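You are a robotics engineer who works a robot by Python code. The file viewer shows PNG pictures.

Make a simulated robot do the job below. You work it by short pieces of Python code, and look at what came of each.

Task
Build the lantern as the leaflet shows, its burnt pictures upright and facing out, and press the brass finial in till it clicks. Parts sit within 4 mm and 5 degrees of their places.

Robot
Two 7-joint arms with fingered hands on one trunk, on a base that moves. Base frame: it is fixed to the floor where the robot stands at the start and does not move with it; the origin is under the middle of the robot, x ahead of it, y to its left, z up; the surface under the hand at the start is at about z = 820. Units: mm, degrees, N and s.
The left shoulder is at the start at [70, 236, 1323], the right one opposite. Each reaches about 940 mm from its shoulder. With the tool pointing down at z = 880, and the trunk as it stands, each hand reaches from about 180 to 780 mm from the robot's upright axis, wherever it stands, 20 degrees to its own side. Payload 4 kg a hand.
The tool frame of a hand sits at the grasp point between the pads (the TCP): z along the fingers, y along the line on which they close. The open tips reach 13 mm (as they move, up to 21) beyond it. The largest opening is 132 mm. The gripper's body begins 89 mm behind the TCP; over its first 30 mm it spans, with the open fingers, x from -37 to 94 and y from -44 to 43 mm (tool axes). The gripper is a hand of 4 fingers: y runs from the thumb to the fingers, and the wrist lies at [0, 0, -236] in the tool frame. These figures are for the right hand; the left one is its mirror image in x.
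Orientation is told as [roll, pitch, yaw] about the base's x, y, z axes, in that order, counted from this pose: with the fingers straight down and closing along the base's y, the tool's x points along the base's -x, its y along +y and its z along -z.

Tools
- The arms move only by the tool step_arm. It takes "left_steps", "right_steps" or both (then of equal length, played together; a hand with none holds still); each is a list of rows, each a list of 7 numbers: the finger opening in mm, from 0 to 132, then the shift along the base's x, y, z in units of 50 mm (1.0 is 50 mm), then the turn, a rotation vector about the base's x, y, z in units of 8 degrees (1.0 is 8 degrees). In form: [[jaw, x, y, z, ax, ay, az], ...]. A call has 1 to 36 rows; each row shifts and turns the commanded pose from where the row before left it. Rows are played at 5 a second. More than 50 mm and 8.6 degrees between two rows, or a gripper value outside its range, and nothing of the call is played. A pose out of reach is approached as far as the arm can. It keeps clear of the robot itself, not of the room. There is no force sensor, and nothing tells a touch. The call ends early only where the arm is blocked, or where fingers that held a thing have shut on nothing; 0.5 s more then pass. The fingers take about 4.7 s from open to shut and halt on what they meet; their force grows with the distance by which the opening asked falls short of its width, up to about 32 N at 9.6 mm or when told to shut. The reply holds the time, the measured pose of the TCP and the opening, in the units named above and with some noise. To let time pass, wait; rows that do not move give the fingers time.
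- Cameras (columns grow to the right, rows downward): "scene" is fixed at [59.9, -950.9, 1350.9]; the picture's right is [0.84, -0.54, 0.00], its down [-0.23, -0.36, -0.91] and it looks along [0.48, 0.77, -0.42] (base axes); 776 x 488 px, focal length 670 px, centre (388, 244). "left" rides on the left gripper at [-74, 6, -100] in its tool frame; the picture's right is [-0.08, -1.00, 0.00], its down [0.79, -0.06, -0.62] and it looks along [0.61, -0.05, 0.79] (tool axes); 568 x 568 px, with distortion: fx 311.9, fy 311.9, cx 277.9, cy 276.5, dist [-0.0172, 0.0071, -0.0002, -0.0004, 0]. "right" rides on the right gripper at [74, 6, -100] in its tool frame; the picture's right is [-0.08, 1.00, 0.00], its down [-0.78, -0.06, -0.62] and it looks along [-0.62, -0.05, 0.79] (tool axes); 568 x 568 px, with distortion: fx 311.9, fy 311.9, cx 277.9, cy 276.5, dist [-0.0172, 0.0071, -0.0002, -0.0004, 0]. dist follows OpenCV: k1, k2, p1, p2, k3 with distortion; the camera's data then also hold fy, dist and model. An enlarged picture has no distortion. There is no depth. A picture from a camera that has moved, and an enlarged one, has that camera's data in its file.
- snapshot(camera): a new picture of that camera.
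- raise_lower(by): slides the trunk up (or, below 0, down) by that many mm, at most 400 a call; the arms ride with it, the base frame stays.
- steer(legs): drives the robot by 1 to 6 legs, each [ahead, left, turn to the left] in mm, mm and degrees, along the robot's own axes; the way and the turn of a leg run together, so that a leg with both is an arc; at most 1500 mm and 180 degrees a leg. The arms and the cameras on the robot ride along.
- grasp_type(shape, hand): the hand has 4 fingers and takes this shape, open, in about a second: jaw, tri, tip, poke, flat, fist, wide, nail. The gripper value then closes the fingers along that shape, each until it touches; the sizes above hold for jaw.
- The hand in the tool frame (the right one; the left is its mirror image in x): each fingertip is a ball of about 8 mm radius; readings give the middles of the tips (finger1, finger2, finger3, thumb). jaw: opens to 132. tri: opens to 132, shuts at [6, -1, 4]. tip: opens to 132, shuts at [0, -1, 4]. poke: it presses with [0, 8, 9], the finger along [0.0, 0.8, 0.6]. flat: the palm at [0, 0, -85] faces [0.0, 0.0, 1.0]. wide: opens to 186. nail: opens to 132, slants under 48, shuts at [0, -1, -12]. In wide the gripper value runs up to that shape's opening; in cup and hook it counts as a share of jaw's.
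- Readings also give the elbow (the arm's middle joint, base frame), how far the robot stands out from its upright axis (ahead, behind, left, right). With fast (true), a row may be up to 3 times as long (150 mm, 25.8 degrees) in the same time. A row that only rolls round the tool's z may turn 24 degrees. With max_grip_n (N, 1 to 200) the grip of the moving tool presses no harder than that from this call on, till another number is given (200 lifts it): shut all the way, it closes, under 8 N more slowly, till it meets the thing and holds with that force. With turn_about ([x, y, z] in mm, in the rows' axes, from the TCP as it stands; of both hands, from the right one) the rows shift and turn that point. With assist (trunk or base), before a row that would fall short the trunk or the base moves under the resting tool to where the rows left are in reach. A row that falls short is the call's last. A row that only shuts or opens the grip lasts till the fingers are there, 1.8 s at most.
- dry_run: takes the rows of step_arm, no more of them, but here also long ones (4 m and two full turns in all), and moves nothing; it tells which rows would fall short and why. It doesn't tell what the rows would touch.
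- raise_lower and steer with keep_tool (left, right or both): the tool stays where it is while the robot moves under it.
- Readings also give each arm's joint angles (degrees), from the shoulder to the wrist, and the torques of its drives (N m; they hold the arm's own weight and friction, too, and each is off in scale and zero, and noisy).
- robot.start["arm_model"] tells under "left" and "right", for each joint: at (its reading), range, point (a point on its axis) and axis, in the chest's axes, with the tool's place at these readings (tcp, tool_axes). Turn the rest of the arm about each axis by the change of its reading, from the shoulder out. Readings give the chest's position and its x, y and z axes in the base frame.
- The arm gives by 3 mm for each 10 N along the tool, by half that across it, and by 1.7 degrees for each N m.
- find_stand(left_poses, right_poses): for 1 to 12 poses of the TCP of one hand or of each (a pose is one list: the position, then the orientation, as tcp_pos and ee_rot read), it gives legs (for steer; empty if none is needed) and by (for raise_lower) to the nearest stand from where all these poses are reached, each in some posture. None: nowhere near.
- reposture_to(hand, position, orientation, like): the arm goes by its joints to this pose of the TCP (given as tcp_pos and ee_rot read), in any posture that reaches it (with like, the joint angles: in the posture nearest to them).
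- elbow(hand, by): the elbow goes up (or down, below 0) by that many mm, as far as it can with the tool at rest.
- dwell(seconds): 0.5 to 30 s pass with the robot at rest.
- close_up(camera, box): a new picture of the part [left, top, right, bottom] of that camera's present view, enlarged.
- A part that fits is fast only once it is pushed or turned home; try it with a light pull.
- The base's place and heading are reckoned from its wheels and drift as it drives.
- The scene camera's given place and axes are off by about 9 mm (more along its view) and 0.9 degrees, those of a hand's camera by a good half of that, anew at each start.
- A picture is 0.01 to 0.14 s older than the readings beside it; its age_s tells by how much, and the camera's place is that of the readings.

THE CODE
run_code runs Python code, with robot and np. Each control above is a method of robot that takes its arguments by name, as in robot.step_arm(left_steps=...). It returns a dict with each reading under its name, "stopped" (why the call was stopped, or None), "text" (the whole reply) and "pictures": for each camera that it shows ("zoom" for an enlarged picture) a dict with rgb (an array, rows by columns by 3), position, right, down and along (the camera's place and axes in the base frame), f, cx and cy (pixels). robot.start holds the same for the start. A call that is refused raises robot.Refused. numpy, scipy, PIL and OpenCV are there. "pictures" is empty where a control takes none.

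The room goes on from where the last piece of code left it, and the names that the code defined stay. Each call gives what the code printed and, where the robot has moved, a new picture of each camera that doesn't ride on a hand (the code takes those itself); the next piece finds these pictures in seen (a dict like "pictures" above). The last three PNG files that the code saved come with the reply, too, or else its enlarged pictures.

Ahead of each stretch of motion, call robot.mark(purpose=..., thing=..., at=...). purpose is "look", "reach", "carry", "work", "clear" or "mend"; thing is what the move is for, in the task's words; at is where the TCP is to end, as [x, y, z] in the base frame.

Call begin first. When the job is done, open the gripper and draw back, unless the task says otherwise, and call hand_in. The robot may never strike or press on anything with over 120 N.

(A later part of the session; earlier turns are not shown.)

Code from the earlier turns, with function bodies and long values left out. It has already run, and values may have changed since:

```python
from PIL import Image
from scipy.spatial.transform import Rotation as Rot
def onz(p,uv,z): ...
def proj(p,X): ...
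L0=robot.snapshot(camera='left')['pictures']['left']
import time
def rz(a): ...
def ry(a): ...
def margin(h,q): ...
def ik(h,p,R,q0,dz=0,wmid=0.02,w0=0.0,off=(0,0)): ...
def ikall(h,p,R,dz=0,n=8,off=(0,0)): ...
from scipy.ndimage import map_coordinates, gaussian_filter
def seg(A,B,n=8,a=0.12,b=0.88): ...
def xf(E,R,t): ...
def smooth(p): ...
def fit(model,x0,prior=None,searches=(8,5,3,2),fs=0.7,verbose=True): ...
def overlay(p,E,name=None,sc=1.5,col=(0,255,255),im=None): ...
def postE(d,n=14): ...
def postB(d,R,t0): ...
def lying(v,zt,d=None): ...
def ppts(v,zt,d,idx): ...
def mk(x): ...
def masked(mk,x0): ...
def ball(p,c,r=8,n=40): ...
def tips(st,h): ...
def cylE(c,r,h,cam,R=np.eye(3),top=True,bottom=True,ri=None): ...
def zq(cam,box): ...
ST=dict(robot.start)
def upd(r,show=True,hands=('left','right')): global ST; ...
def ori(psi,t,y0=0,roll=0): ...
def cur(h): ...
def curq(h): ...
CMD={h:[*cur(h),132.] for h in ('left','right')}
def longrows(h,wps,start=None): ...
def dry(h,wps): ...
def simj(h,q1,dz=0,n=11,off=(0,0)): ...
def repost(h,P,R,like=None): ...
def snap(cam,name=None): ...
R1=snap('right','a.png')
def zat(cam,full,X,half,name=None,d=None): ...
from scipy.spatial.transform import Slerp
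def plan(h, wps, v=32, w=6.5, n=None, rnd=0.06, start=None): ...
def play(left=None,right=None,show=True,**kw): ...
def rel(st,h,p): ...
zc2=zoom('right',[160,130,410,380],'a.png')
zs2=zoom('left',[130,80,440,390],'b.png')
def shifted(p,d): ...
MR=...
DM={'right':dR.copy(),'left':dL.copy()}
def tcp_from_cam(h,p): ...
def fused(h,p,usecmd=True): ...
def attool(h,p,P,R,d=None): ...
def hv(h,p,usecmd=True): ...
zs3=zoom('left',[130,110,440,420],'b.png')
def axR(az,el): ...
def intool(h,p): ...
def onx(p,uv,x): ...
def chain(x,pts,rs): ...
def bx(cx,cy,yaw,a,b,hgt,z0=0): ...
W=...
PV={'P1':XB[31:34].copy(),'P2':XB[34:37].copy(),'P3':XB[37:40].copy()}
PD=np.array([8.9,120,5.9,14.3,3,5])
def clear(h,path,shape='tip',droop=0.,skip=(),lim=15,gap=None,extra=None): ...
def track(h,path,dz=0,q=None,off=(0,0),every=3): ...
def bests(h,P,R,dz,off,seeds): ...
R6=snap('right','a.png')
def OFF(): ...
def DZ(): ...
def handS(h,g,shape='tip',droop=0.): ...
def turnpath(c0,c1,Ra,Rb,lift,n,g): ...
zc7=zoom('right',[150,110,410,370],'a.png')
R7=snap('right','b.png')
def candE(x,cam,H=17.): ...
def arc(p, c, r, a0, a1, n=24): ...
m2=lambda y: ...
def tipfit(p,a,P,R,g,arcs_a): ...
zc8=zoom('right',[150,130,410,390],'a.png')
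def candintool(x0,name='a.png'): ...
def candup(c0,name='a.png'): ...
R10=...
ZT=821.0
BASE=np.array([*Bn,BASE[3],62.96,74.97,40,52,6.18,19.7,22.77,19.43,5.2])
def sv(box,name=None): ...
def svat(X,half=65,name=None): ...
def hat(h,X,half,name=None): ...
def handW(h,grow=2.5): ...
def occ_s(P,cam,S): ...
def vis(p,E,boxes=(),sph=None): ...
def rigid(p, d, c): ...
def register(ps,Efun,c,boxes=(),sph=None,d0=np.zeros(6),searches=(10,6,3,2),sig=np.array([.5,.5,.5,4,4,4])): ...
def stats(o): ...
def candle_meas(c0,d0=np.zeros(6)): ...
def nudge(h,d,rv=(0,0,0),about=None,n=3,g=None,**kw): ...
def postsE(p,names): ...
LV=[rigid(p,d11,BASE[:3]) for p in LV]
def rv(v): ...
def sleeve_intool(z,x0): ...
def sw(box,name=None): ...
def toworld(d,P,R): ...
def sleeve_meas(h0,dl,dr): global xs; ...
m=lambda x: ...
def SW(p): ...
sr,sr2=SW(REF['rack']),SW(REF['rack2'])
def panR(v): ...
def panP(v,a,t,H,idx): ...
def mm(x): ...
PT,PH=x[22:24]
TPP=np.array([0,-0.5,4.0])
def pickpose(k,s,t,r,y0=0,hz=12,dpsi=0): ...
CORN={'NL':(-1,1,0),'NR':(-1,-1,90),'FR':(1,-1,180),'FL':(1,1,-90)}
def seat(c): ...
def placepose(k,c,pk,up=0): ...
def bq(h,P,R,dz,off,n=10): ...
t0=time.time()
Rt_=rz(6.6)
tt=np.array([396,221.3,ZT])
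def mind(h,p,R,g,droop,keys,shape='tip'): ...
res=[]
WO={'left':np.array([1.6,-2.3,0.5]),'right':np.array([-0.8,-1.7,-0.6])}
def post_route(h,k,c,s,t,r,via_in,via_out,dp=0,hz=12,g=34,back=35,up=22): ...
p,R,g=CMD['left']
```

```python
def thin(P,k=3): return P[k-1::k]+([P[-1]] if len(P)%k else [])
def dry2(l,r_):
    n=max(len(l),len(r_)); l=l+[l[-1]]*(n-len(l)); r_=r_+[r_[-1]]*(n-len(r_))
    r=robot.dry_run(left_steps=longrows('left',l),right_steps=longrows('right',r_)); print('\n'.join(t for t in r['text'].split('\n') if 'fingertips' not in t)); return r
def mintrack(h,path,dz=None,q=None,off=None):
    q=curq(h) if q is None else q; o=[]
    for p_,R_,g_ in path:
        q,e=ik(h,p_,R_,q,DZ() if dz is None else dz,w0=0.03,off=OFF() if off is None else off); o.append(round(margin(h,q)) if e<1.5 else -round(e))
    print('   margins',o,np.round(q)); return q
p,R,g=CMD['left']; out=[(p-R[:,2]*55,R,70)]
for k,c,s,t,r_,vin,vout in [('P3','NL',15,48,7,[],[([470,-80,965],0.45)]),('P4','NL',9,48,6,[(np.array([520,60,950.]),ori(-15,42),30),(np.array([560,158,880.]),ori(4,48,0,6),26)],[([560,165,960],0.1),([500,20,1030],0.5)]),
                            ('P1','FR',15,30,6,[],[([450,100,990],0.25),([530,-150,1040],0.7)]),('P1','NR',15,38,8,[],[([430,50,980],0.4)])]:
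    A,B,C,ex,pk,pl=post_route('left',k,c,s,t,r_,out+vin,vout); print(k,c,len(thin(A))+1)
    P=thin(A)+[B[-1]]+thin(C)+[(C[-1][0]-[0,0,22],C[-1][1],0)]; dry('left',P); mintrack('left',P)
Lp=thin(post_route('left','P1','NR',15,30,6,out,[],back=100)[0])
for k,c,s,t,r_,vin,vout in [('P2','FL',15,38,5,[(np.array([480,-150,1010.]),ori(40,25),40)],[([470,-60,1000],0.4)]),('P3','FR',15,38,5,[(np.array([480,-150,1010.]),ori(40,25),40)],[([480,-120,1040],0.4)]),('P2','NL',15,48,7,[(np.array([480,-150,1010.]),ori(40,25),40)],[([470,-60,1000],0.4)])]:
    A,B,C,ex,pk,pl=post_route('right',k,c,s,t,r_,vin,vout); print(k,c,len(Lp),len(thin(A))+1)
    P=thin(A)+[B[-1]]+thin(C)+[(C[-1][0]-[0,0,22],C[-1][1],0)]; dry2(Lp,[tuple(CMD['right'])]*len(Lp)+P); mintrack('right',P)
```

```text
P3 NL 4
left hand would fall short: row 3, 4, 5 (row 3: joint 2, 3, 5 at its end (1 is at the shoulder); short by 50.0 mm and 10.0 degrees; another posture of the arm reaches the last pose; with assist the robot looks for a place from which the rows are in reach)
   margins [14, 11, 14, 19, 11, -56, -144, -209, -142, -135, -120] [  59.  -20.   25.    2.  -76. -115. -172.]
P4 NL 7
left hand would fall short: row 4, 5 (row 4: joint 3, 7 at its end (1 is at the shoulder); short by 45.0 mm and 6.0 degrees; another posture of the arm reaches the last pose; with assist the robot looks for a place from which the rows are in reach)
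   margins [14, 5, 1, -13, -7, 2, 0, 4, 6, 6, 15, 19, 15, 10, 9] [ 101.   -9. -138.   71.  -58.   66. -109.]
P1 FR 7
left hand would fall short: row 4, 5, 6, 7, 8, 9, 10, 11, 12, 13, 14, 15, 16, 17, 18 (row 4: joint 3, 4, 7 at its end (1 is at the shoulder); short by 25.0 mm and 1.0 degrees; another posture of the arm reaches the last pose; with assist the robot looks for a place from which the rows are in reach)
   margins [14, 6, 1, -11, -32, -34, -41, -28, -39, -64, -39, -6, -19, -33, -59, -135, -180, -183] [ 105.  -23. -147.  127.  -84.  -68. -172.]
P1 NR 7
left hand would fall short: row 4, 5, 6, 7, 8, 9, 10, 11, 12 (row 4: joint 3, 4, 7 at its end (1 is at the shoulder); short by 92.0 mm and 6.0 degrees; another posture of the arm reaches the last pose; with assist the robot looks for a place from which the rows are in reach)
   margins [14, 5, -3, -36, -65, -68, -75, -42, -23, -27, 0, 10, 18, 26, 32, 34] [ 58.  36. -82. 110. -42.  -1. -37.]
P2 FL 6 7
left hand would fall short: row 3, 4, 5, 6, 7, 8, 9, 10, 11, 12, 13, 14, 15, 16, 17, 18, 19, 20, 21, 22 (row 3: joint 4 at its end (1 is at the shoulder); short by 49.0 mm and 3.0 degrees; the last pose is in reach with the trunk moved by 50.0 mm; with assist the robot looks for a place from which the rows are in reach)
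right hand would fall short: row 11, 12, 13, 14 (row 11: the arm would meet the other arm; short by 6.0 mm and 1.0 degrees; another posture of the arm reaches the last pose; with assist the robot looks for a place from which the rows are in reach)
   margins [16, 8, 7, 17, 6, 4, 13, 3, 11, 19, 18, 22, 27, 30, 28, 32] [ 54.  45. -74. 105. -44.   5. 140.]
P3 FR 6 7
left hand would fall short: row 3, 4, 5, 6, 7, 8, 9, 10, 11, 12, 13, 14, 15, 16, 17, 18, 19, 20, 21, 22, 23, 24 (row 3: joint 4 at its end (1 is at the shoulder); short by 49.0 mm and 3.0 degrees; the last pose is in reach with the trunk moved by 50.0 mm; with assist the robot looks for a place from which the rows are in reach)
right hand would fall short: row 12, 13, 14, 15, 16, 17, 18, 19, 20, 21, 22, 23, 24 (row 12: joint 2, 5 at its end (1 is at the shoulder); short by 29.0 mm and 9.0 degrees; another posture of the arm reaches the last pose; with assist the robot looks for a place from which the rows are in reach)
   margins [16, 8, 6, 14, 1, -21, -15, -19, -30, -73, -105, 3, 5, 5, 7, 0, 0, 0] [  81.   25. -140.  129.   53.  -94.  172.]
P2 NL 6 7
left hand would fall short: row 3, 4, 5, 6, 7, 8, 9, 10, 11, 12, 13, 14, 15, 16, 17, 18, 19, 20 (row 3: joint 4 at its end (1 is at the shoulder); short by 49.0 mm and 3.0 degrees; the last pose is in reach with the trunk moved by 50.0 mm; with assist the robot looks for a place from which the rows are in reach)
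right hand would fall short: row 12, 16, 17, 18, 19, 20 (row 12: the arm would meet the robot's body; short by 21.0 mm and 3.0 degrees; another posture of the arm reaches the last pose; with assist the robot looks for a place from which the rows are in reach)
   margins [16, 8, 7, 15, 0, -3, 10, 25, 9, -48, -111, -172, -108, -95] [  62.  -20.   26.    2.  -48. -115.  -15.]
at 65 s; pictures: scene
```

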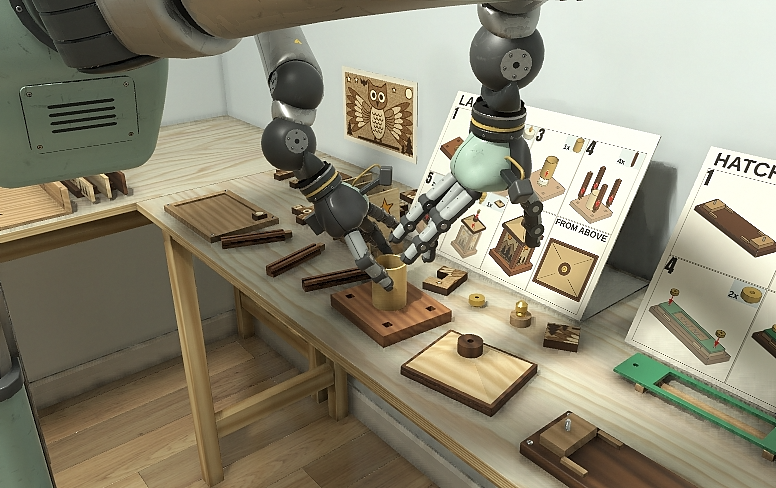

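```python
pk=pickpose('P4',9.5,48,6); o=WO['left']; print(pk[0]+o)
dirv=rz(PV['P4'][2])@[1,0,0.]; lat=rz(PV['P4'][2])@[0,1.,0]
pre=pk[0]+o-dirv*14+lat*4+[0,0,22]
vin=[(p-R[:,2]*20+[0,0,38],R,66),(np.array([540,-20,975.]),ori(-15,22),26),(np.array([570,160,940.]),ori(2,30,0,3),26),(pre,pk[1],26)]
A=plan('left',vin); A=[(a,b,70 if i<3 else 26) for i,(a,b,c) in enumerate(A)]; print(len(A))
Ag=[(a,b,max(26,70-5.5*max(0,i-3))) for i,(a,b,c) in enumerate(A)]
clear('left',Ag); dry('left',A+[(pk[0]+o,pk[1],26)]); mintrack('left',A+[(pk[0]+o,pk[1],26)]);
```

```text
[616.12 153.13 836.21]
18
clearance: [(('sleeve2', 'f2'), (5.7, 0)), (('sleeve3', 'f2'), (5.7, 0)), (('P4', 'th'), (9.7, 17)), (('sleeve2', 'th'), (11.1, 0)), (('panD', 'th'), (11.7, 17)), (('sleeve3', 'th'), (12.1, 0)), (('sleeve', 'th'), (14.6, 0))]
every row is in reach
   margins [23, 20, 17, 14, 12, 11, 10, 10, 9, 9, 9, 10, 11, 13, 15, 9, 0, 0, 1] [  78.   54. -141.  115.   21.  -61. -171.]
at 65 s; pictures: scene
```

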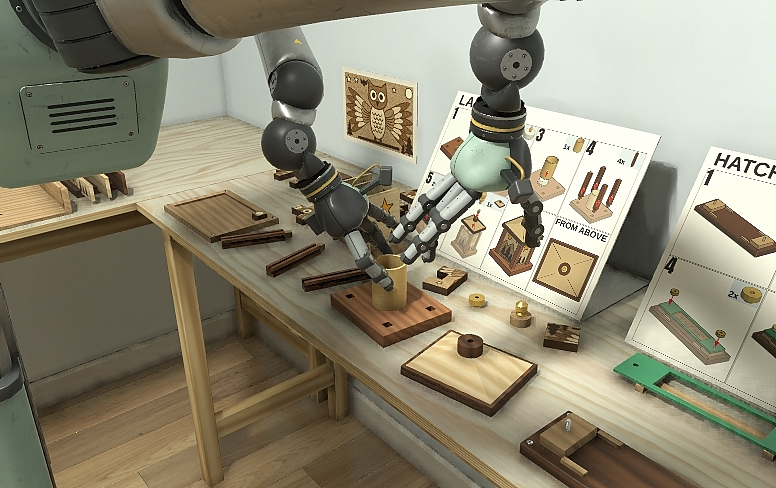

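```python
for t,r_ in [(43,4.5),(45,5),(48,6)]:
    pk=pickpose('P4',9.5,t,r_); pl=placepose('P4','NL',pk,0); pu=placepose('P4','NL',pk,25)
    for dz in (-80,-40,0):
        q1,e1=ik('left',pk[0],pk[1],np.array([78,54,-141,115,21,-61,-165.]),dz,off=OFF(),wmid=.1); q2,e2=ik('left',*pl,np.array([101,-9,-138,71,-58,66,-109.]),dz,off=OFF()); q3,e3=ik('left',*pu,q2,dz,off=OFF())
        print(t,dz,np.round(q1),round(e1,1),round(margin('left',q1)),'|',np.round(q2),round(e2,1),round(margin('left',q2)),round(margin('left',q3)))
```

```text
43 -80 [  65.   70.  -99.  127.  -28.  -60. -153.] 1.0 17 | [ 112.   -8. -142.   76.  -50.   79. -102.] 0.0 5 6
43 -40 [  68.   66. -112.  122.  -12.  -59. -161.] 1.2 11 | [ 106.   -9. -142.   73.  -52.   77. -105.] 0.0 5 5
43 0 [  69.   62. -121.  116.   -0.  -58. -165.] 1.2 7 | [ 101.  -11. -144.   68.  -52.   75. -106.] 0.1 3 4
45 -80 [  68.   70. -106.  127.  -19.  -61. -159.] 1.4 13 | [ 112.   -7. -139.   77.  -53.   76. -104.] 0.0 8 8
45 -40 [  71.   65. -119.  122.   -3.  -60. -166.] 1.5 6 | [ 107.   -8. -140.   74.  -55.   73. -106.] 0.0 7 8
45 0 [  71.   60. -127.  116.    8.  -59. -169.] 1.4 3 | [ 101.  -10. -141.   70.  -55.   71. -108.] 0.0 6 7
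48 -80 [  75.   68. -119.  127.   -2.  -64. -169.] 2.2 3 | [ 112.   -6. -136.   79.  -56.   72. -105.] 0.0 11 11
48 -40 [  79.   62. -133.  122.   12.  -62. -172.] 2.0 0 | [ 107.   -7. -137.   76.  -58.   68. -107.] 0.0 10 11
48 0 [  77.   56. -139.  115.   20.  -61. -172.] 1.7 0 | [ 102.   -8. -138.   72.  -58.   66. -109.] 0.0 9 10
at 65 s; pictures: none, as the robot has not moved
```

```python
pk=pickpose('P4',9.5,45,5); pre=pk[0]+o-dirv*12+lat*4+[0,0,20]
vin=[(p-R[:,2]*20+[0,0,38],R,66),(np.array([540,-20,975.]),ori(-15,22),26),(np.array([570,160,940.]),ori(2,30,0,3),26),(pre,pk[1],26)]
A=plan('left',vin); A=[(a,b,70 if i<3 else 26) for i,(a,b,c) in enumerate(A)]
robot.mark(purpose='reach',thing='post behind the rack',at=[float(v) for v in pk[0]+o])
play(left=A); print(ST['left_elbow'])
L12=hv('left',snap('left','a.png')); sv([270,150,400,232],'b.png'); sv([270,190,400,272],'c.png');
```

```text
left t 69.6 [605.  156.4 856.6] [  7.1 -44.7  -0.4] gap 27.1 q [  76.   62. -131.  121.    9.  -61. -170.]
   err [1.02 0.19 0.24] [0.03 0.08 0.03] tips [[-22.5, 102.9, -12.2], [0.1, 21.0, 5.4], [23.3, 103.8, -11.7], [-0.1, -21.9, 3.9]]
[343.1, 385.1, 1258.2]
at 70 s; pictures: scene, a.png, b.png, c.png
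```

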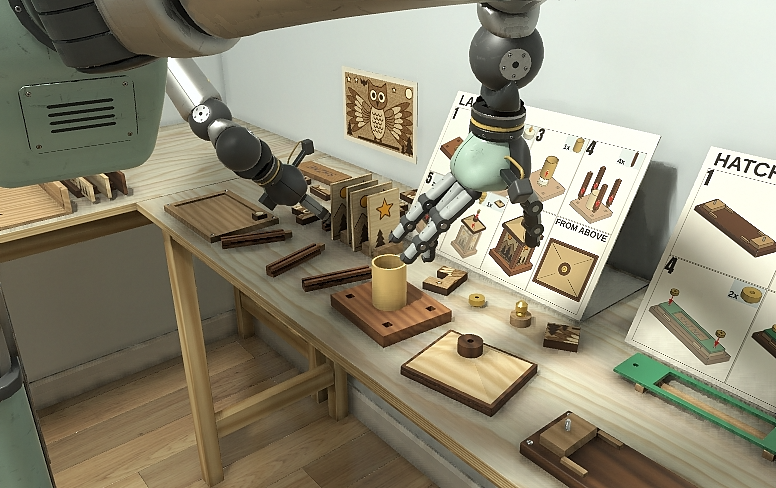

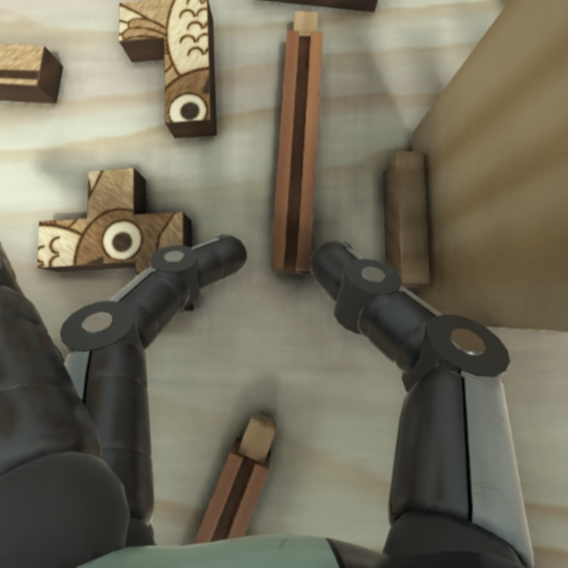

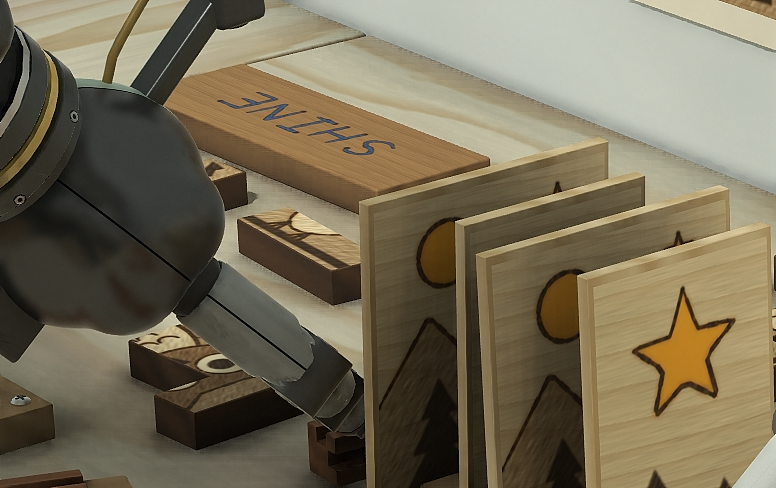

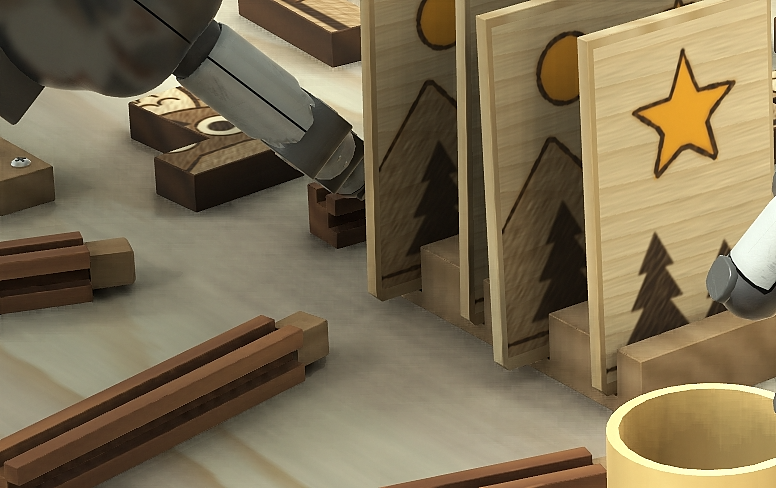

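```python
zl12=zq('left',[190,170,390,370])
def mountfit(h,L):
    def m(x):
        out=[]
        for z,g in L:
            p=shifted(intool(h,z),x); fa,ta=((115,265),(-95,30)) if h=='right' else ((-85,65),(150,275))
            if g>100: fa,ta=((150,265),(-95,10)) if h=='right' else ((-85,30),(170,275))
            out.append((p,np.vstack([arc(p,np.array([0,g/2+7.7,5.1]),7.7,*fa),arc(p,np.array([0,-g/2-9.7,3.4]),9.5,*ta)])))
        return out
    x=fit(m,np.zeros(3),searches=(12,8,5,3,2)); return x,m(x)
x,oo=mountfit('right',[(zc7,54),(zc8,47),(zc2,56),(R1,132)]); print('right',x); xr_=x
x,oo=mountfit('left',[(zs2,78),(zs3,70),(zl12,26),(L0,132)]); print('left',x); overlay(*oo[2],'a.png')
DM['left'][3:]+=MR['left'][1].T@(x-xr_*[-1,1,1])
def post_lying(h,k,d0=None):
    R,t=lying(PV[k],ZT); zs_=[hat(h,t+R@[0,0,95]+WO[h],90),hat(h,t+R@[0,0,30]+WO[h],90)]; full=hv(h,zq(h,[0,0,568,568]))
    def mk(ps):
        E0=postE(PD); ms=[vis(p,xf(E0,R,t+WO[h]),postB(PD,R,t+WO[h])) for p in ps]
        return lambda x:[(p,xf(E0[k_],rz(x[3])@ry(-90),x[:3])) for p,k_ in zip(ps,ms)]
    x0=np.r_[t+WO[h],PV[k][2]]; pr=lambda x:(x-x0)/[3,3,2,1]
    x=fit(mk([full]),x0,pr,searches=(6,4,2),verbose=False); m=mk(zs_); x=fit(m,x,pr,searches=(4,3,2))
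    Image.fromarray(np.hstack([overlay(*a,sc=1.2) for a in m(x)])).save('b.png')
    P_,R_=fused(h,zq(h,[0,0,568,568])); Rp=rz(x[3])@ry(-90); loc=Rp.T@(P_+R_@TPP-x[:3])
    print('post',x,'vs',x-x0,'pinch: height',round(loc[0]+PD[0],2),'left',round(loc[1],2),'from end',round(120-loc[2],2))
    return x,loc,Rp,(R_.T@Rp,R_.T@(x[:3]-P_))
x,loc,Rp,inh=post_lying('left','P4')
```

```text
n 48 ok 48 med px 0.36 inl 0.88
  n 48 ok 41 med px 1.11 inl 0.37
  n 48 ok 48 med px 0.31 inl 0.90
  n 48 ok 48 med px 0.23 inl 1.00
  sd [0.05 0.02 0.07]
right [ 0.12  0.11 -0.15]
  n 48 ok 48 med px 0.97 inl 0.52
  n 48 ok 48 med px 0.19 inl 0.94
  n 48 ok 32 med px 0.96 inl 0.50
  n 48 ok 48 med px 0.55 inl 0.58
  sd [0.06 0.02 0.08]
left [ 2.61 -1.42 -0.48]
  n 106 ok 36 med px 0.48 inl 0.69
  n 106 ok 53 med px 0.54 inl 0.83
  sd [0.1  0.03 0.11 0.03]
post [728.36 160.47 830.05   4.17] vs [-0.89 -1.51 -0.35 -0.41] pinch: height 32.66 left 4.31 from end -1.02
at 70 s; pictures: a.png, b.png
```

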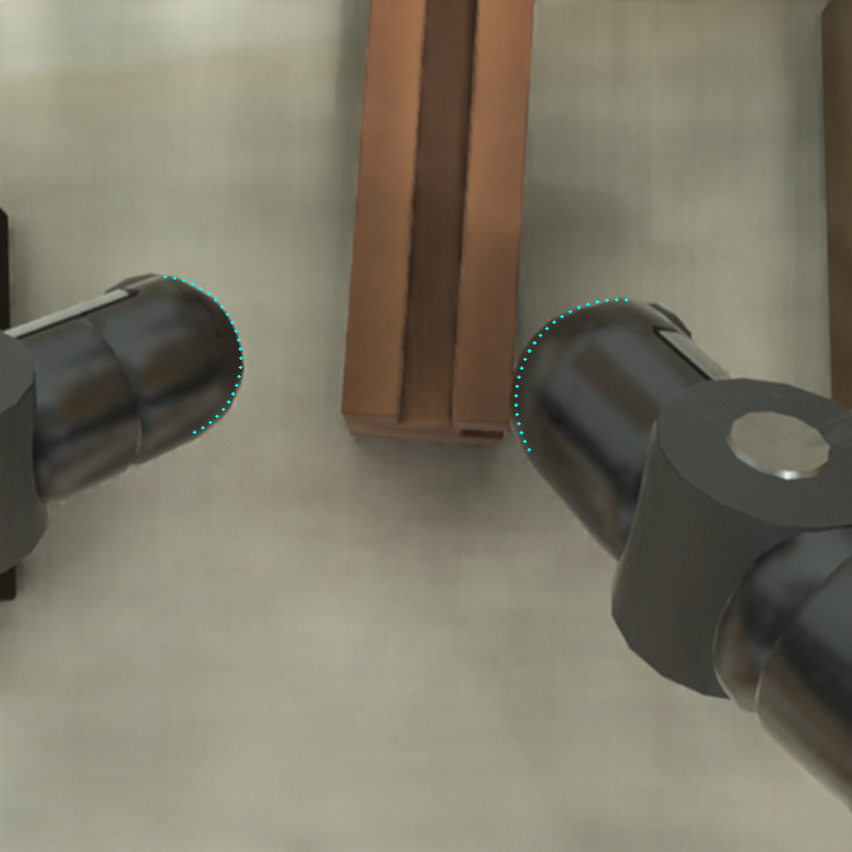

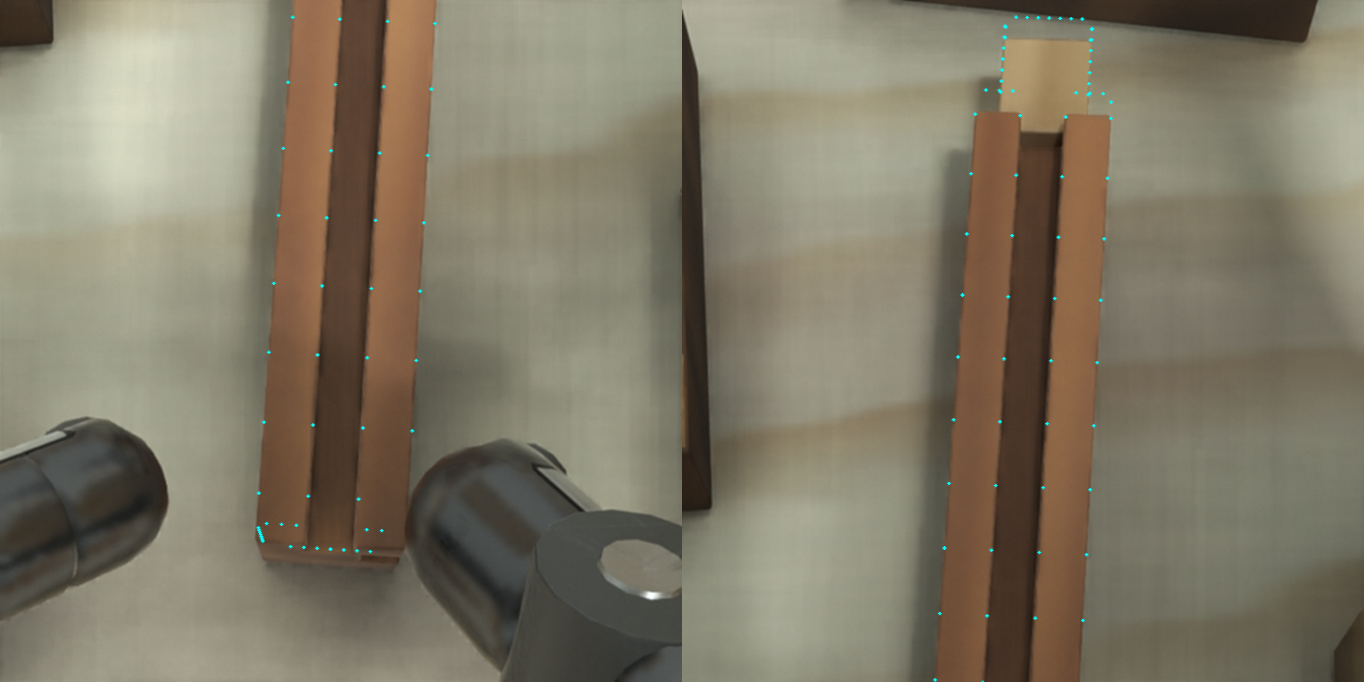

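```python
WO['left']=np.array([-1.0,-3.0,-0.7])
def score(o):
    s=0
    for p,E in o:
        uv=proj(p,E[:,:3]); t=proj(p,E[:,:3]+0.2*E[:,3:])-uv; t/=np.linalg.norm(t,axis=1)[:,None]+1e-12; n=np.c_[-t[:,1],t[:,0]]*1.5; im=smooth(p)
        f=lambda P:np.stack([map_coordinates(im[...,c],[P[:,1],P[:,0]],order=1,mode='nearest') for c in range(3)],-1)
        s+=np.minimum(np.linalg.norm(f(uv+n)-f(uv-n),axis=1),40).sum()
    return s
def scan(m,x,dirs,rng_,step):
    x=np.array(x,float)
    for d in dirs:
        ts=np.arange(-rng_,rng_+1e-6,step); x=x+np.array(d)*ts[int(np.argmax([score(m(x+np.array(d)*t)) for t in ts]))]
    return x
def post_lying(h,k):
    R,t=lying(PV[k],ZT); zs_=[hat(h,t+R@[0,0,95]+WO[h],90),hat(h,t+R@[0,0,30]+WO[h],90)]
    for p in zs_: smooth(p)
    E0=postE(PD); ms=[vis(p,xf(E0,R,t+WO[h]),postB(PD,R,t+WO[h])) for p in zs_]
    m=lambda x:[(p,xf(E0[k_],rz(x[3])@ry(-90),x[:3])) for p,k_ in zip(zs_,ms)]
    x0=np.r_[t+WO[h],PV[k][2]]; pr=lambda x:(x-x0)/[3,3,2,1]
    x=scan(m,x0,[np.r_[R[:,1],0],np.r_[R[:,2],0],np.r_[R[:,1],0]],4,0.2); x=fit(m,x,pr,searches=(6,4,3,2))
    Image.fromarray(np.hstack([overlay(*a,sc=1.2) for a in m(x)])).save('b.png')
    P_,R_=fused(h,zq(h,[0,0,568,568])); Rp=rz(x[3])@ry(-90); loc=Rp.T@(P_+R_@TPP-x[:3])
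    print('post',x,'vs',x-x0,'pinch: height',round(loc[0]+PD[0],2),'left',round(loc[1],2),'from end',round(120-loc[2],2))
    return x,loc,Rp,(R_.T@Rp,R_.T@(x[:3]-P_))
PV['P4'][2]=4.2
x,loc,Rp,inh=post_lying('left','P4')
L12=hv('left',L12 if False else snap('left')); print(onz(L12,[(38,268),(39,221),(136,265),(192,310),(183,211)],ZT+14.3)-WO['left'])
Rb,tb,lo,hi=W['panD']; overlay(L12,xf(np.vstack([seg((lo[0],2.4,0),(lo[0],2.4,PH),30,0,1),seg((hi[0],2.4,0),(hi[0],2.4,PH),30,0,1),seg((lo[0],2.4,0),(hi[0],2.4,0),30,0,1)]),Rb,tb+WO['left']),'a.png');
```

```text
n 111 ok 54 med px 0.55 inl 0.69
  n 111 ok 69 med px 0.55 inl 0.84
  sd [0.04 0.02 0.07 0.02]
post [726.27 160.28 828.89   4.15] vs [-0.37 -1.   -0.31 -0.05] pinch: height 33.82 left 4.32 from end 1.07
[[592.04 272.68 836.  ]
 [614.51 277.58 836.  ]
 [599.82 226.02 836.  ]
 [582.93 196.22 836.  ]
 [628.34 208.58 836.  ]]
at 70 s; pictures: b.png, a.png
```

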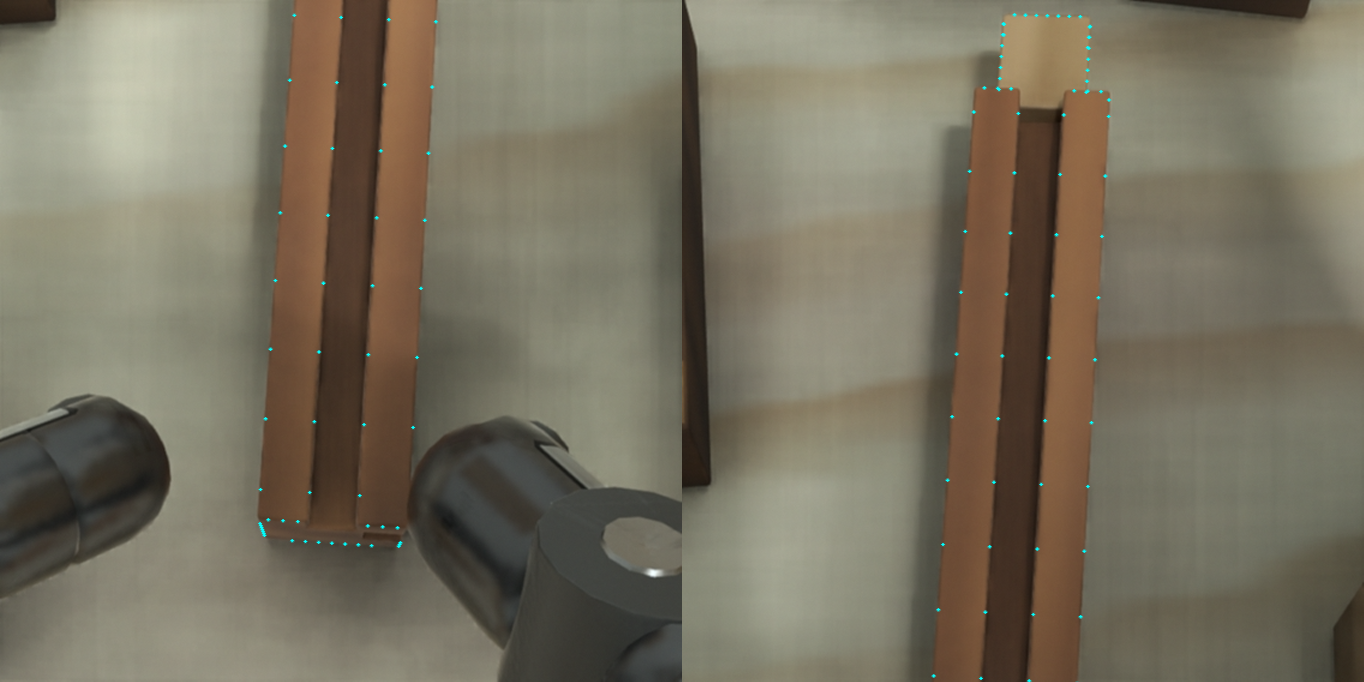

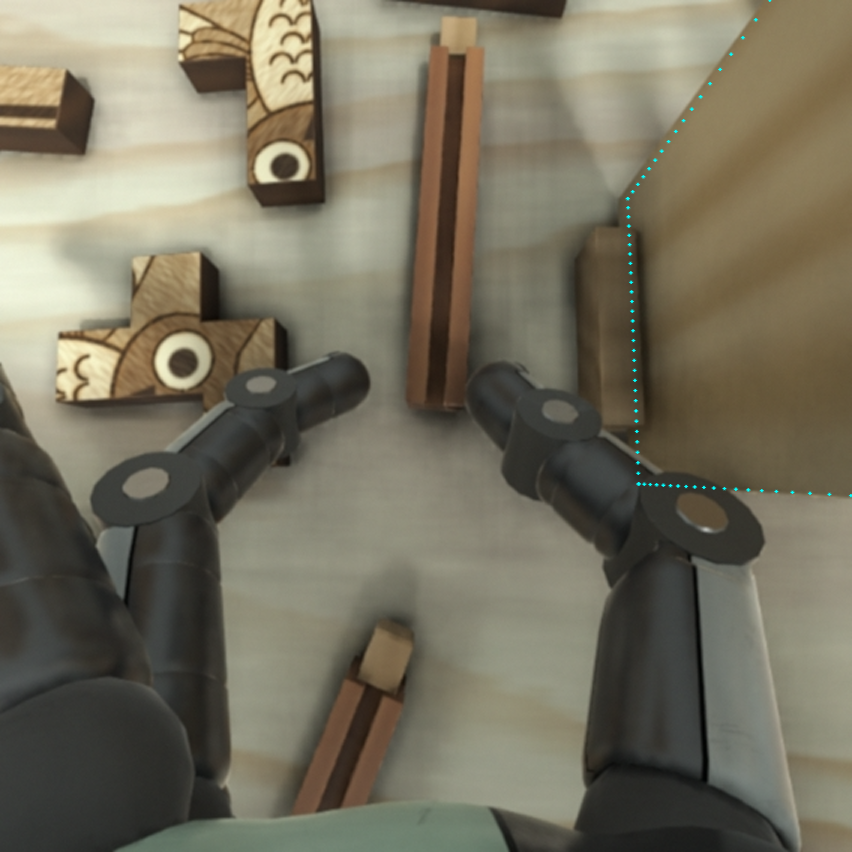

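```python
def to_pinch(h,loc,Rp,s,hz=12,lat=0.,g=None):
    d=Rp@(np.array([hz-PD[0],lat,120-s])-loc); p,R,G=CMD[h]; G=G if g is None else g
    return plan(h,[(p+d*[1,1,0.45],R,G),(p+d,R,G)],v=9)
w=to_pinch('left',loc,Rp,9,12,0.5); clear('left',[(a-WO['left'],b,c) for a,b,c in w],lim=6); play(left=w)
x,loc,Rp,inh=post_lying('left','P4'); sv([270,190,400,272],'c.png');
```

```text
clearance: [(('table', 'th'), (-0.0, 4)), (('panD', 'th'), (3.2, 4)), (('rackb', 'th'), (3.2, 4)), (('P4', 'th'), (3.3, 2)), (('table', 'f2'), (4.3, 4)), (('P4', 'f2'), (5.6, 4))]
left t 70.8 [611.3 152.3 836.8] [  6.8 -44.8  -0.3] gap 26.8 q [  74.   59. -131.  117.   11.  -60. -169.]
   err [-0.86 -0.67  2.26] [-0.18 -0.02 -0.08] tips [[-22.5, 102.9, -12.2], [0.1, 21.0, 5.4], [23.3, 103.8, -11.7], [-0.1, -21.9, 3.9]]
  n 117 ok 53 med px 0.69 inl 0.87
  n 117 ok 48 med px 0.63 inl 0.81
  sd [0.03 0.03 0.05 0.02]
post [725.85 160.51 828.48   4.06] vs [-0.8  -0.77 -0.72 -0.14] pinch: height 13.33 left -0.72 from end 8.83
at 71 s; pictures: scene, b.png, c.png
```

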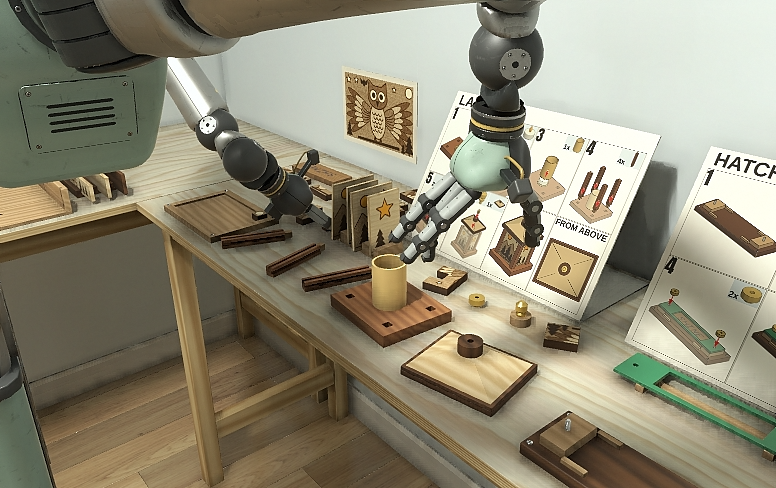

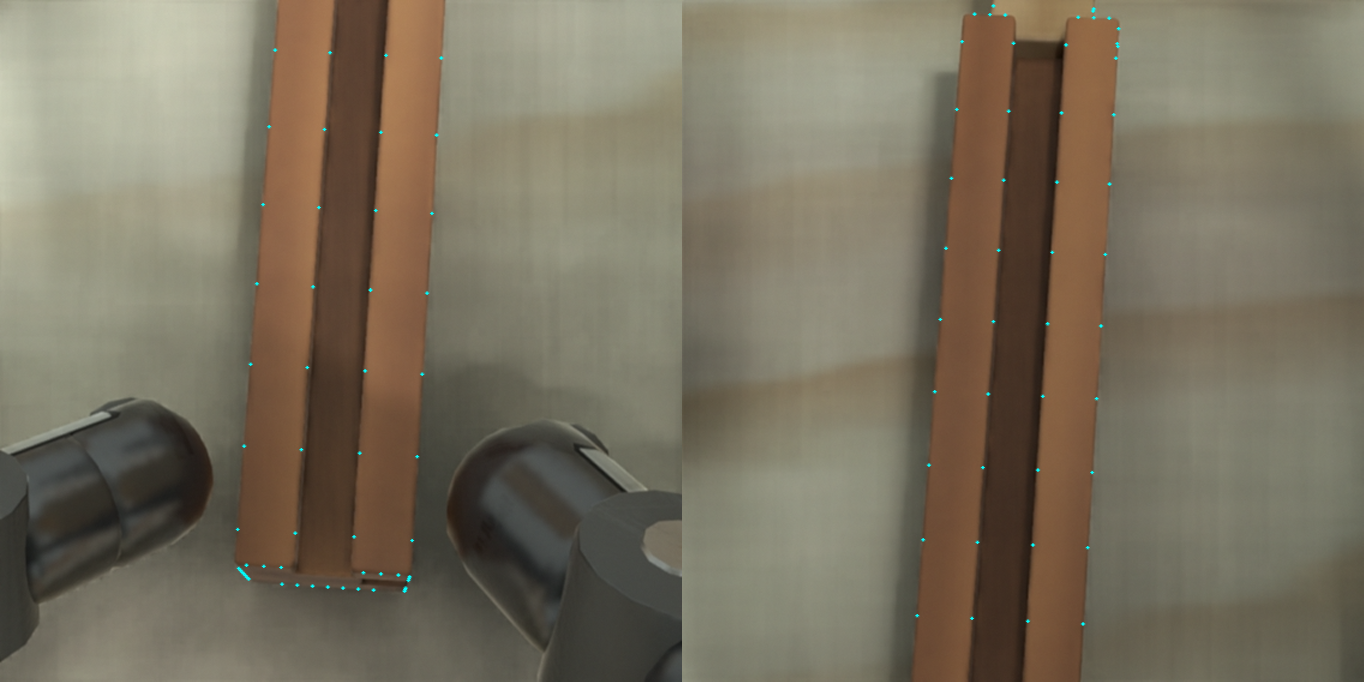

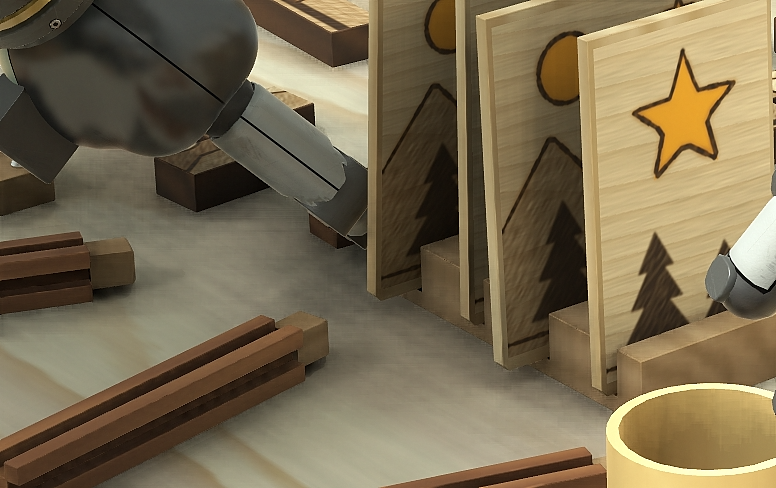

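```python
p,R,g=CMD['left']; q=p+Rp@[-1.4,1.0,0]
play(left=[(q,R,26),(q,R,26),(q,R,0)],max_grip_n=5)
def post_inhand(h,inh,name='a.png',extra=()):
    zs_=[intool(h,zq(h,b)) for b in (([190,150,390,350],[190,0,390,200]) if h=='left' else ([180,170,380,370],))]
    for p in zs_: smooth(p)
    E0=postE(PD,24); R0_,t0=inh; P,Rh=cur(h); c=np.array([0,0,4.])
    ms=[vis(attool(h,p,P,Rh),xf(E0,Rh@R0_,P+Rh@t0),postB(PD,Rh@R0_,P+Rh@t0)) for p in zs_]
    def pose(x): Q=R0_@rv(x[:3])@R0_.T; return Q@R0_,c+Q@(t0-c)+R0_@x[3:6]
    m=lambda x:[(p,xf(E0[k],*pose(x))) for p,k in zip(zs_,ms)]
    x=scan(m,np.zeros(6),[np.eye(6)[i] for i in (4,0,4,0,1,5,0)],4,0.2)
    x=fit(m,x,lambda x:x/3,searches=(6,4,3,2)); print('in-hand change (about g1,g2,axis; shift)',x)
    Image.fromarray(np.hstack([overlay(*a,sc=1.2) for a in m(x)])).save(name); return pose(x)
inh1=post_inhand('left',inh,'a.png')
play(left=[(q+Rp@[4,0.5,0],R,0),(q+Rp@[11,1.5,2],R,0)])
inh2=post_inhand('left',inh1,'b.png'); sv([270,190,400,272],'c.png');
```

```text
left t 72.8 [613.6 151.2 836.8] [  6.6 -44.9  -0.1] gap 15.4 q [  74.   59. -131.  116.   11.  -59. -169.]
   err [ 1.51 -2.77  3.66] [-0.32 -0.12 -0.02] tips [[-23.3, 94.2, -4.6], [0.1, 14.4, 4.7], [22.7, 93.4, -4.8], [0.0, -17.3, 3.1]]
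  n 151 ok 61 med px 0.45 inl 0.89
  n 151 ok 84 med px 0.51 inl 0.80
  sd [0.02 0.13 0.22 0.24 0.03 0.03]
in-hand change (about g1,g2,axis; shift) [ 0.84  0.71 -0.37  1.33 -0.9   0.86]
left t 73.7 [610.4 156.1 843.1] [  7.1 -44.6  -0.4] gap 16.8 q [  74.   61. -131.  118.   10.  -60. -169.]
   err [ 0.41  0.78 -1.04] [0.03 0.18 0.03] tips [[-22.6, 90.3, -2.0], [-0.1, 15.0, 4.7], [22.7, 89.6, -1.8], [0.0, -17.3, 3.1]]
  n 151 ok 64 med px 0.32 inl 0.89
  n 151 ok 101 med px 0.48 inl 0.90
  sd [0.02 0.1  0.26 0.22 0.03 0.04]
in-hand change (about g1,g2,axis; shift) [-0.85  4.3   0.38  0.15  0.38  0.19]
at 74 s; pictures: scene, a.png, b.png, c.png
```

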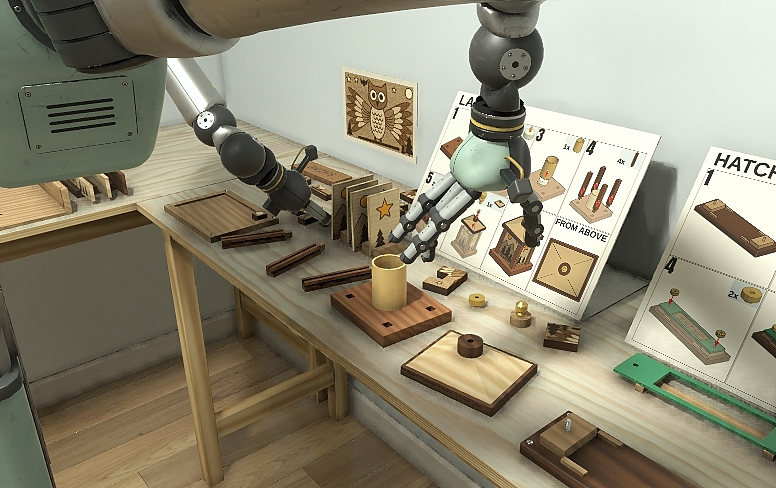

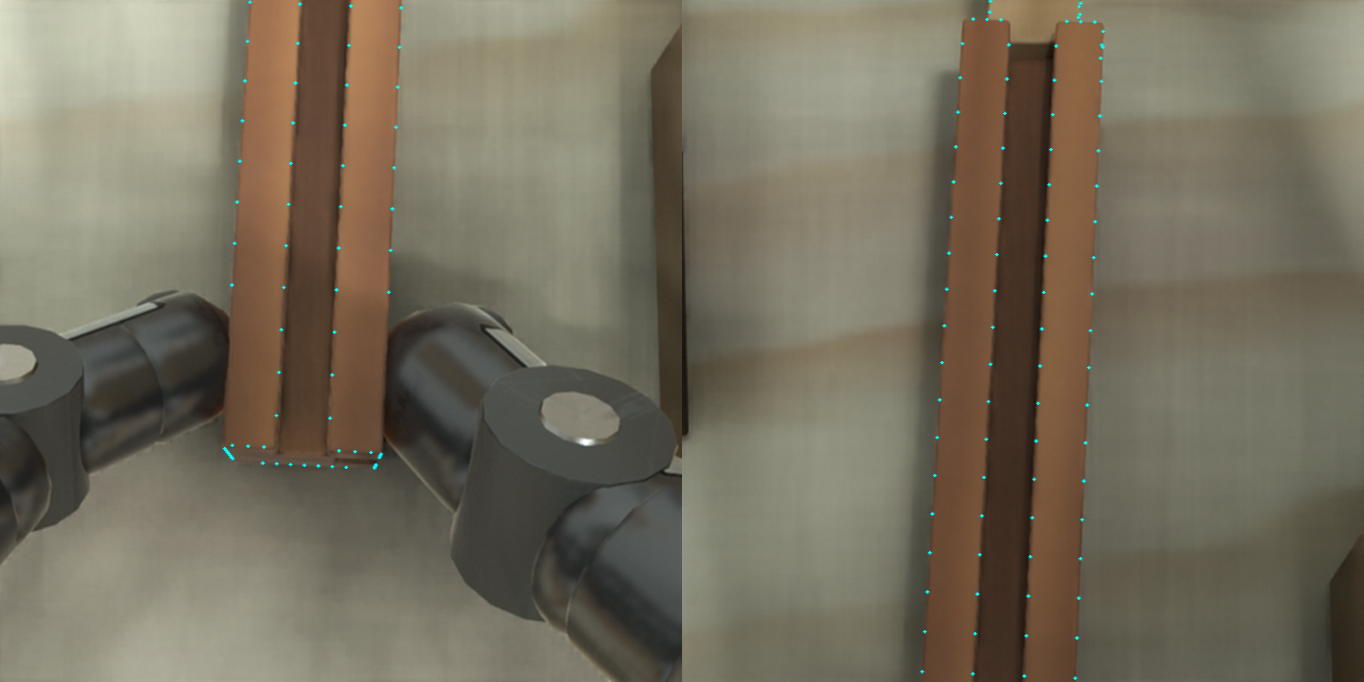

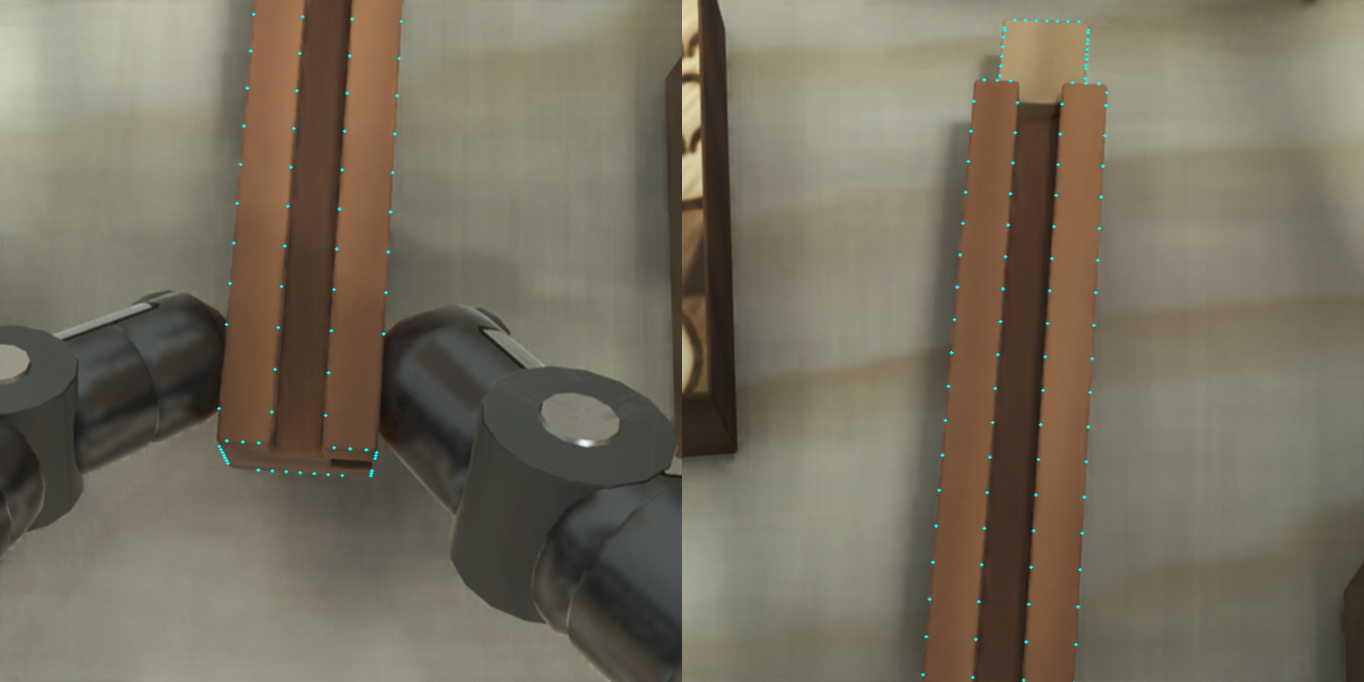

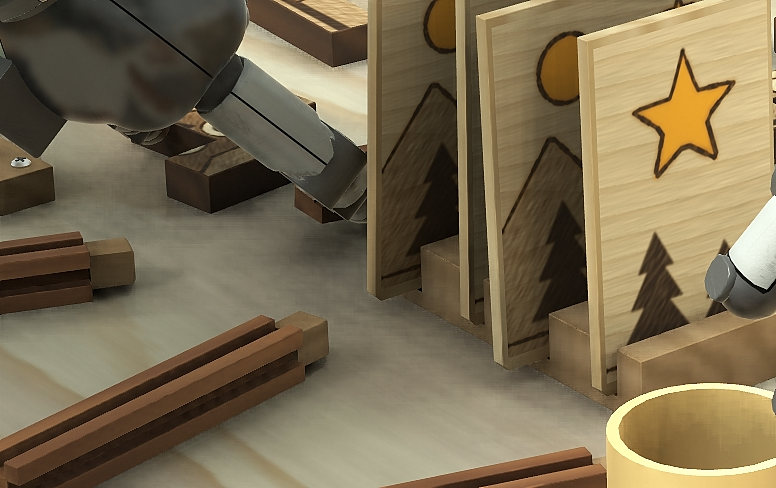

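```python
robot.mark(purpose='carry',thing='post to the near left hole',at=[502,-142,952])
p,R,g=CMD['left']
play(left=plan('left',[(p+Rp@[55,7,16],R,0)],v=12))
def post_inhand(h,inh,name='a.png',sw_=(-4,4)):
    zs_=[intool(h,zq(h,b)) for b in ([170,150,390,370],[170,0,390,220],[170,300,390,520])]
    for p in zs_: smooth(p)
    E0=postE(PD,24); R0_,t0=inh; P,Rh=cur(h); c=np.array([0,0,4.])
    def pose(x): Q=R0_@rv([0,x[1],0])@rv([x[0],0,x[2]])@R0_.T; return Q@R0_,c+Q@(t0-c+R0_@x[3:6])
    def mk(x):
        Rr,tr=pose(x); ms=[vis(attool(h,p,P,Rh),xf(E0,Rh@Rr,P+Rh@tr),postB(PD,Rh@Rr,P+Rh@tr)) for p in zs_]
        return lambda x:[(p,xf(E0[k],*pose(x))) for p,k in zip(zs_,ms)]
    ts=np.arange(sw_[0],sw_[1]+.01,0.2); sc=[score(mk(np.eye(6)[1]*t)(np.eye(6)[1]*t)) for t in ts]; x=np.eye(6)[1]*ts[int(np.argmax(sc))]; m=mk(x)
    x=scan(m,x,[np.eye(6)[i] for i in (0,4,0,1,0)],2,0.1); x1=x.copy()
    x=fit(m,x,lambda x:(x-np.eye(6)[1]*x1[1])/[2,2,2,.5,.5,.5],searches=(6,4,3,2)); print('in-hand change (about g1,g2,axis; shift)',x)
    Image.fromarray(np.hstack([overlay(*a,sc=1.2) for a in m(x)[:2]])).save(name); return pose(x)
snap('left','b.png'); sv([260,150,400,260],'c.png')
inh3=post_inhand('left',inh2,'a.png',(0,40))
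```

```text
left t 75.4 [594.  161.4 898.8] [  7.1 -44.6  -0.4] gap 16.9 q [  79.   69. -128.  128.   -0.  -62. -168.]
   err [ 0.47  0.23 -0.34] [0.03 0.18 0.03] tips [[-23.1, 95.2, -6.2], [-0.1, 15.0, 4.7], [24.1, 95.5, -5.6], [0.0, -17.3, 3.1]]
  n 148 ok 91 med px 0.31 inl 0.82
  n 148 ok 101 med px 0.22 inl 0.94
  sd [0.02 0.05 0.2  0.15 0.02 0.14]
in-hand change (about g1,g2,axis; shift) [ 1.01 27.98 -1.73 -0.69  0.12  0.26]
at 75 s; pictures: scene, b.png, c.png, a.png
```

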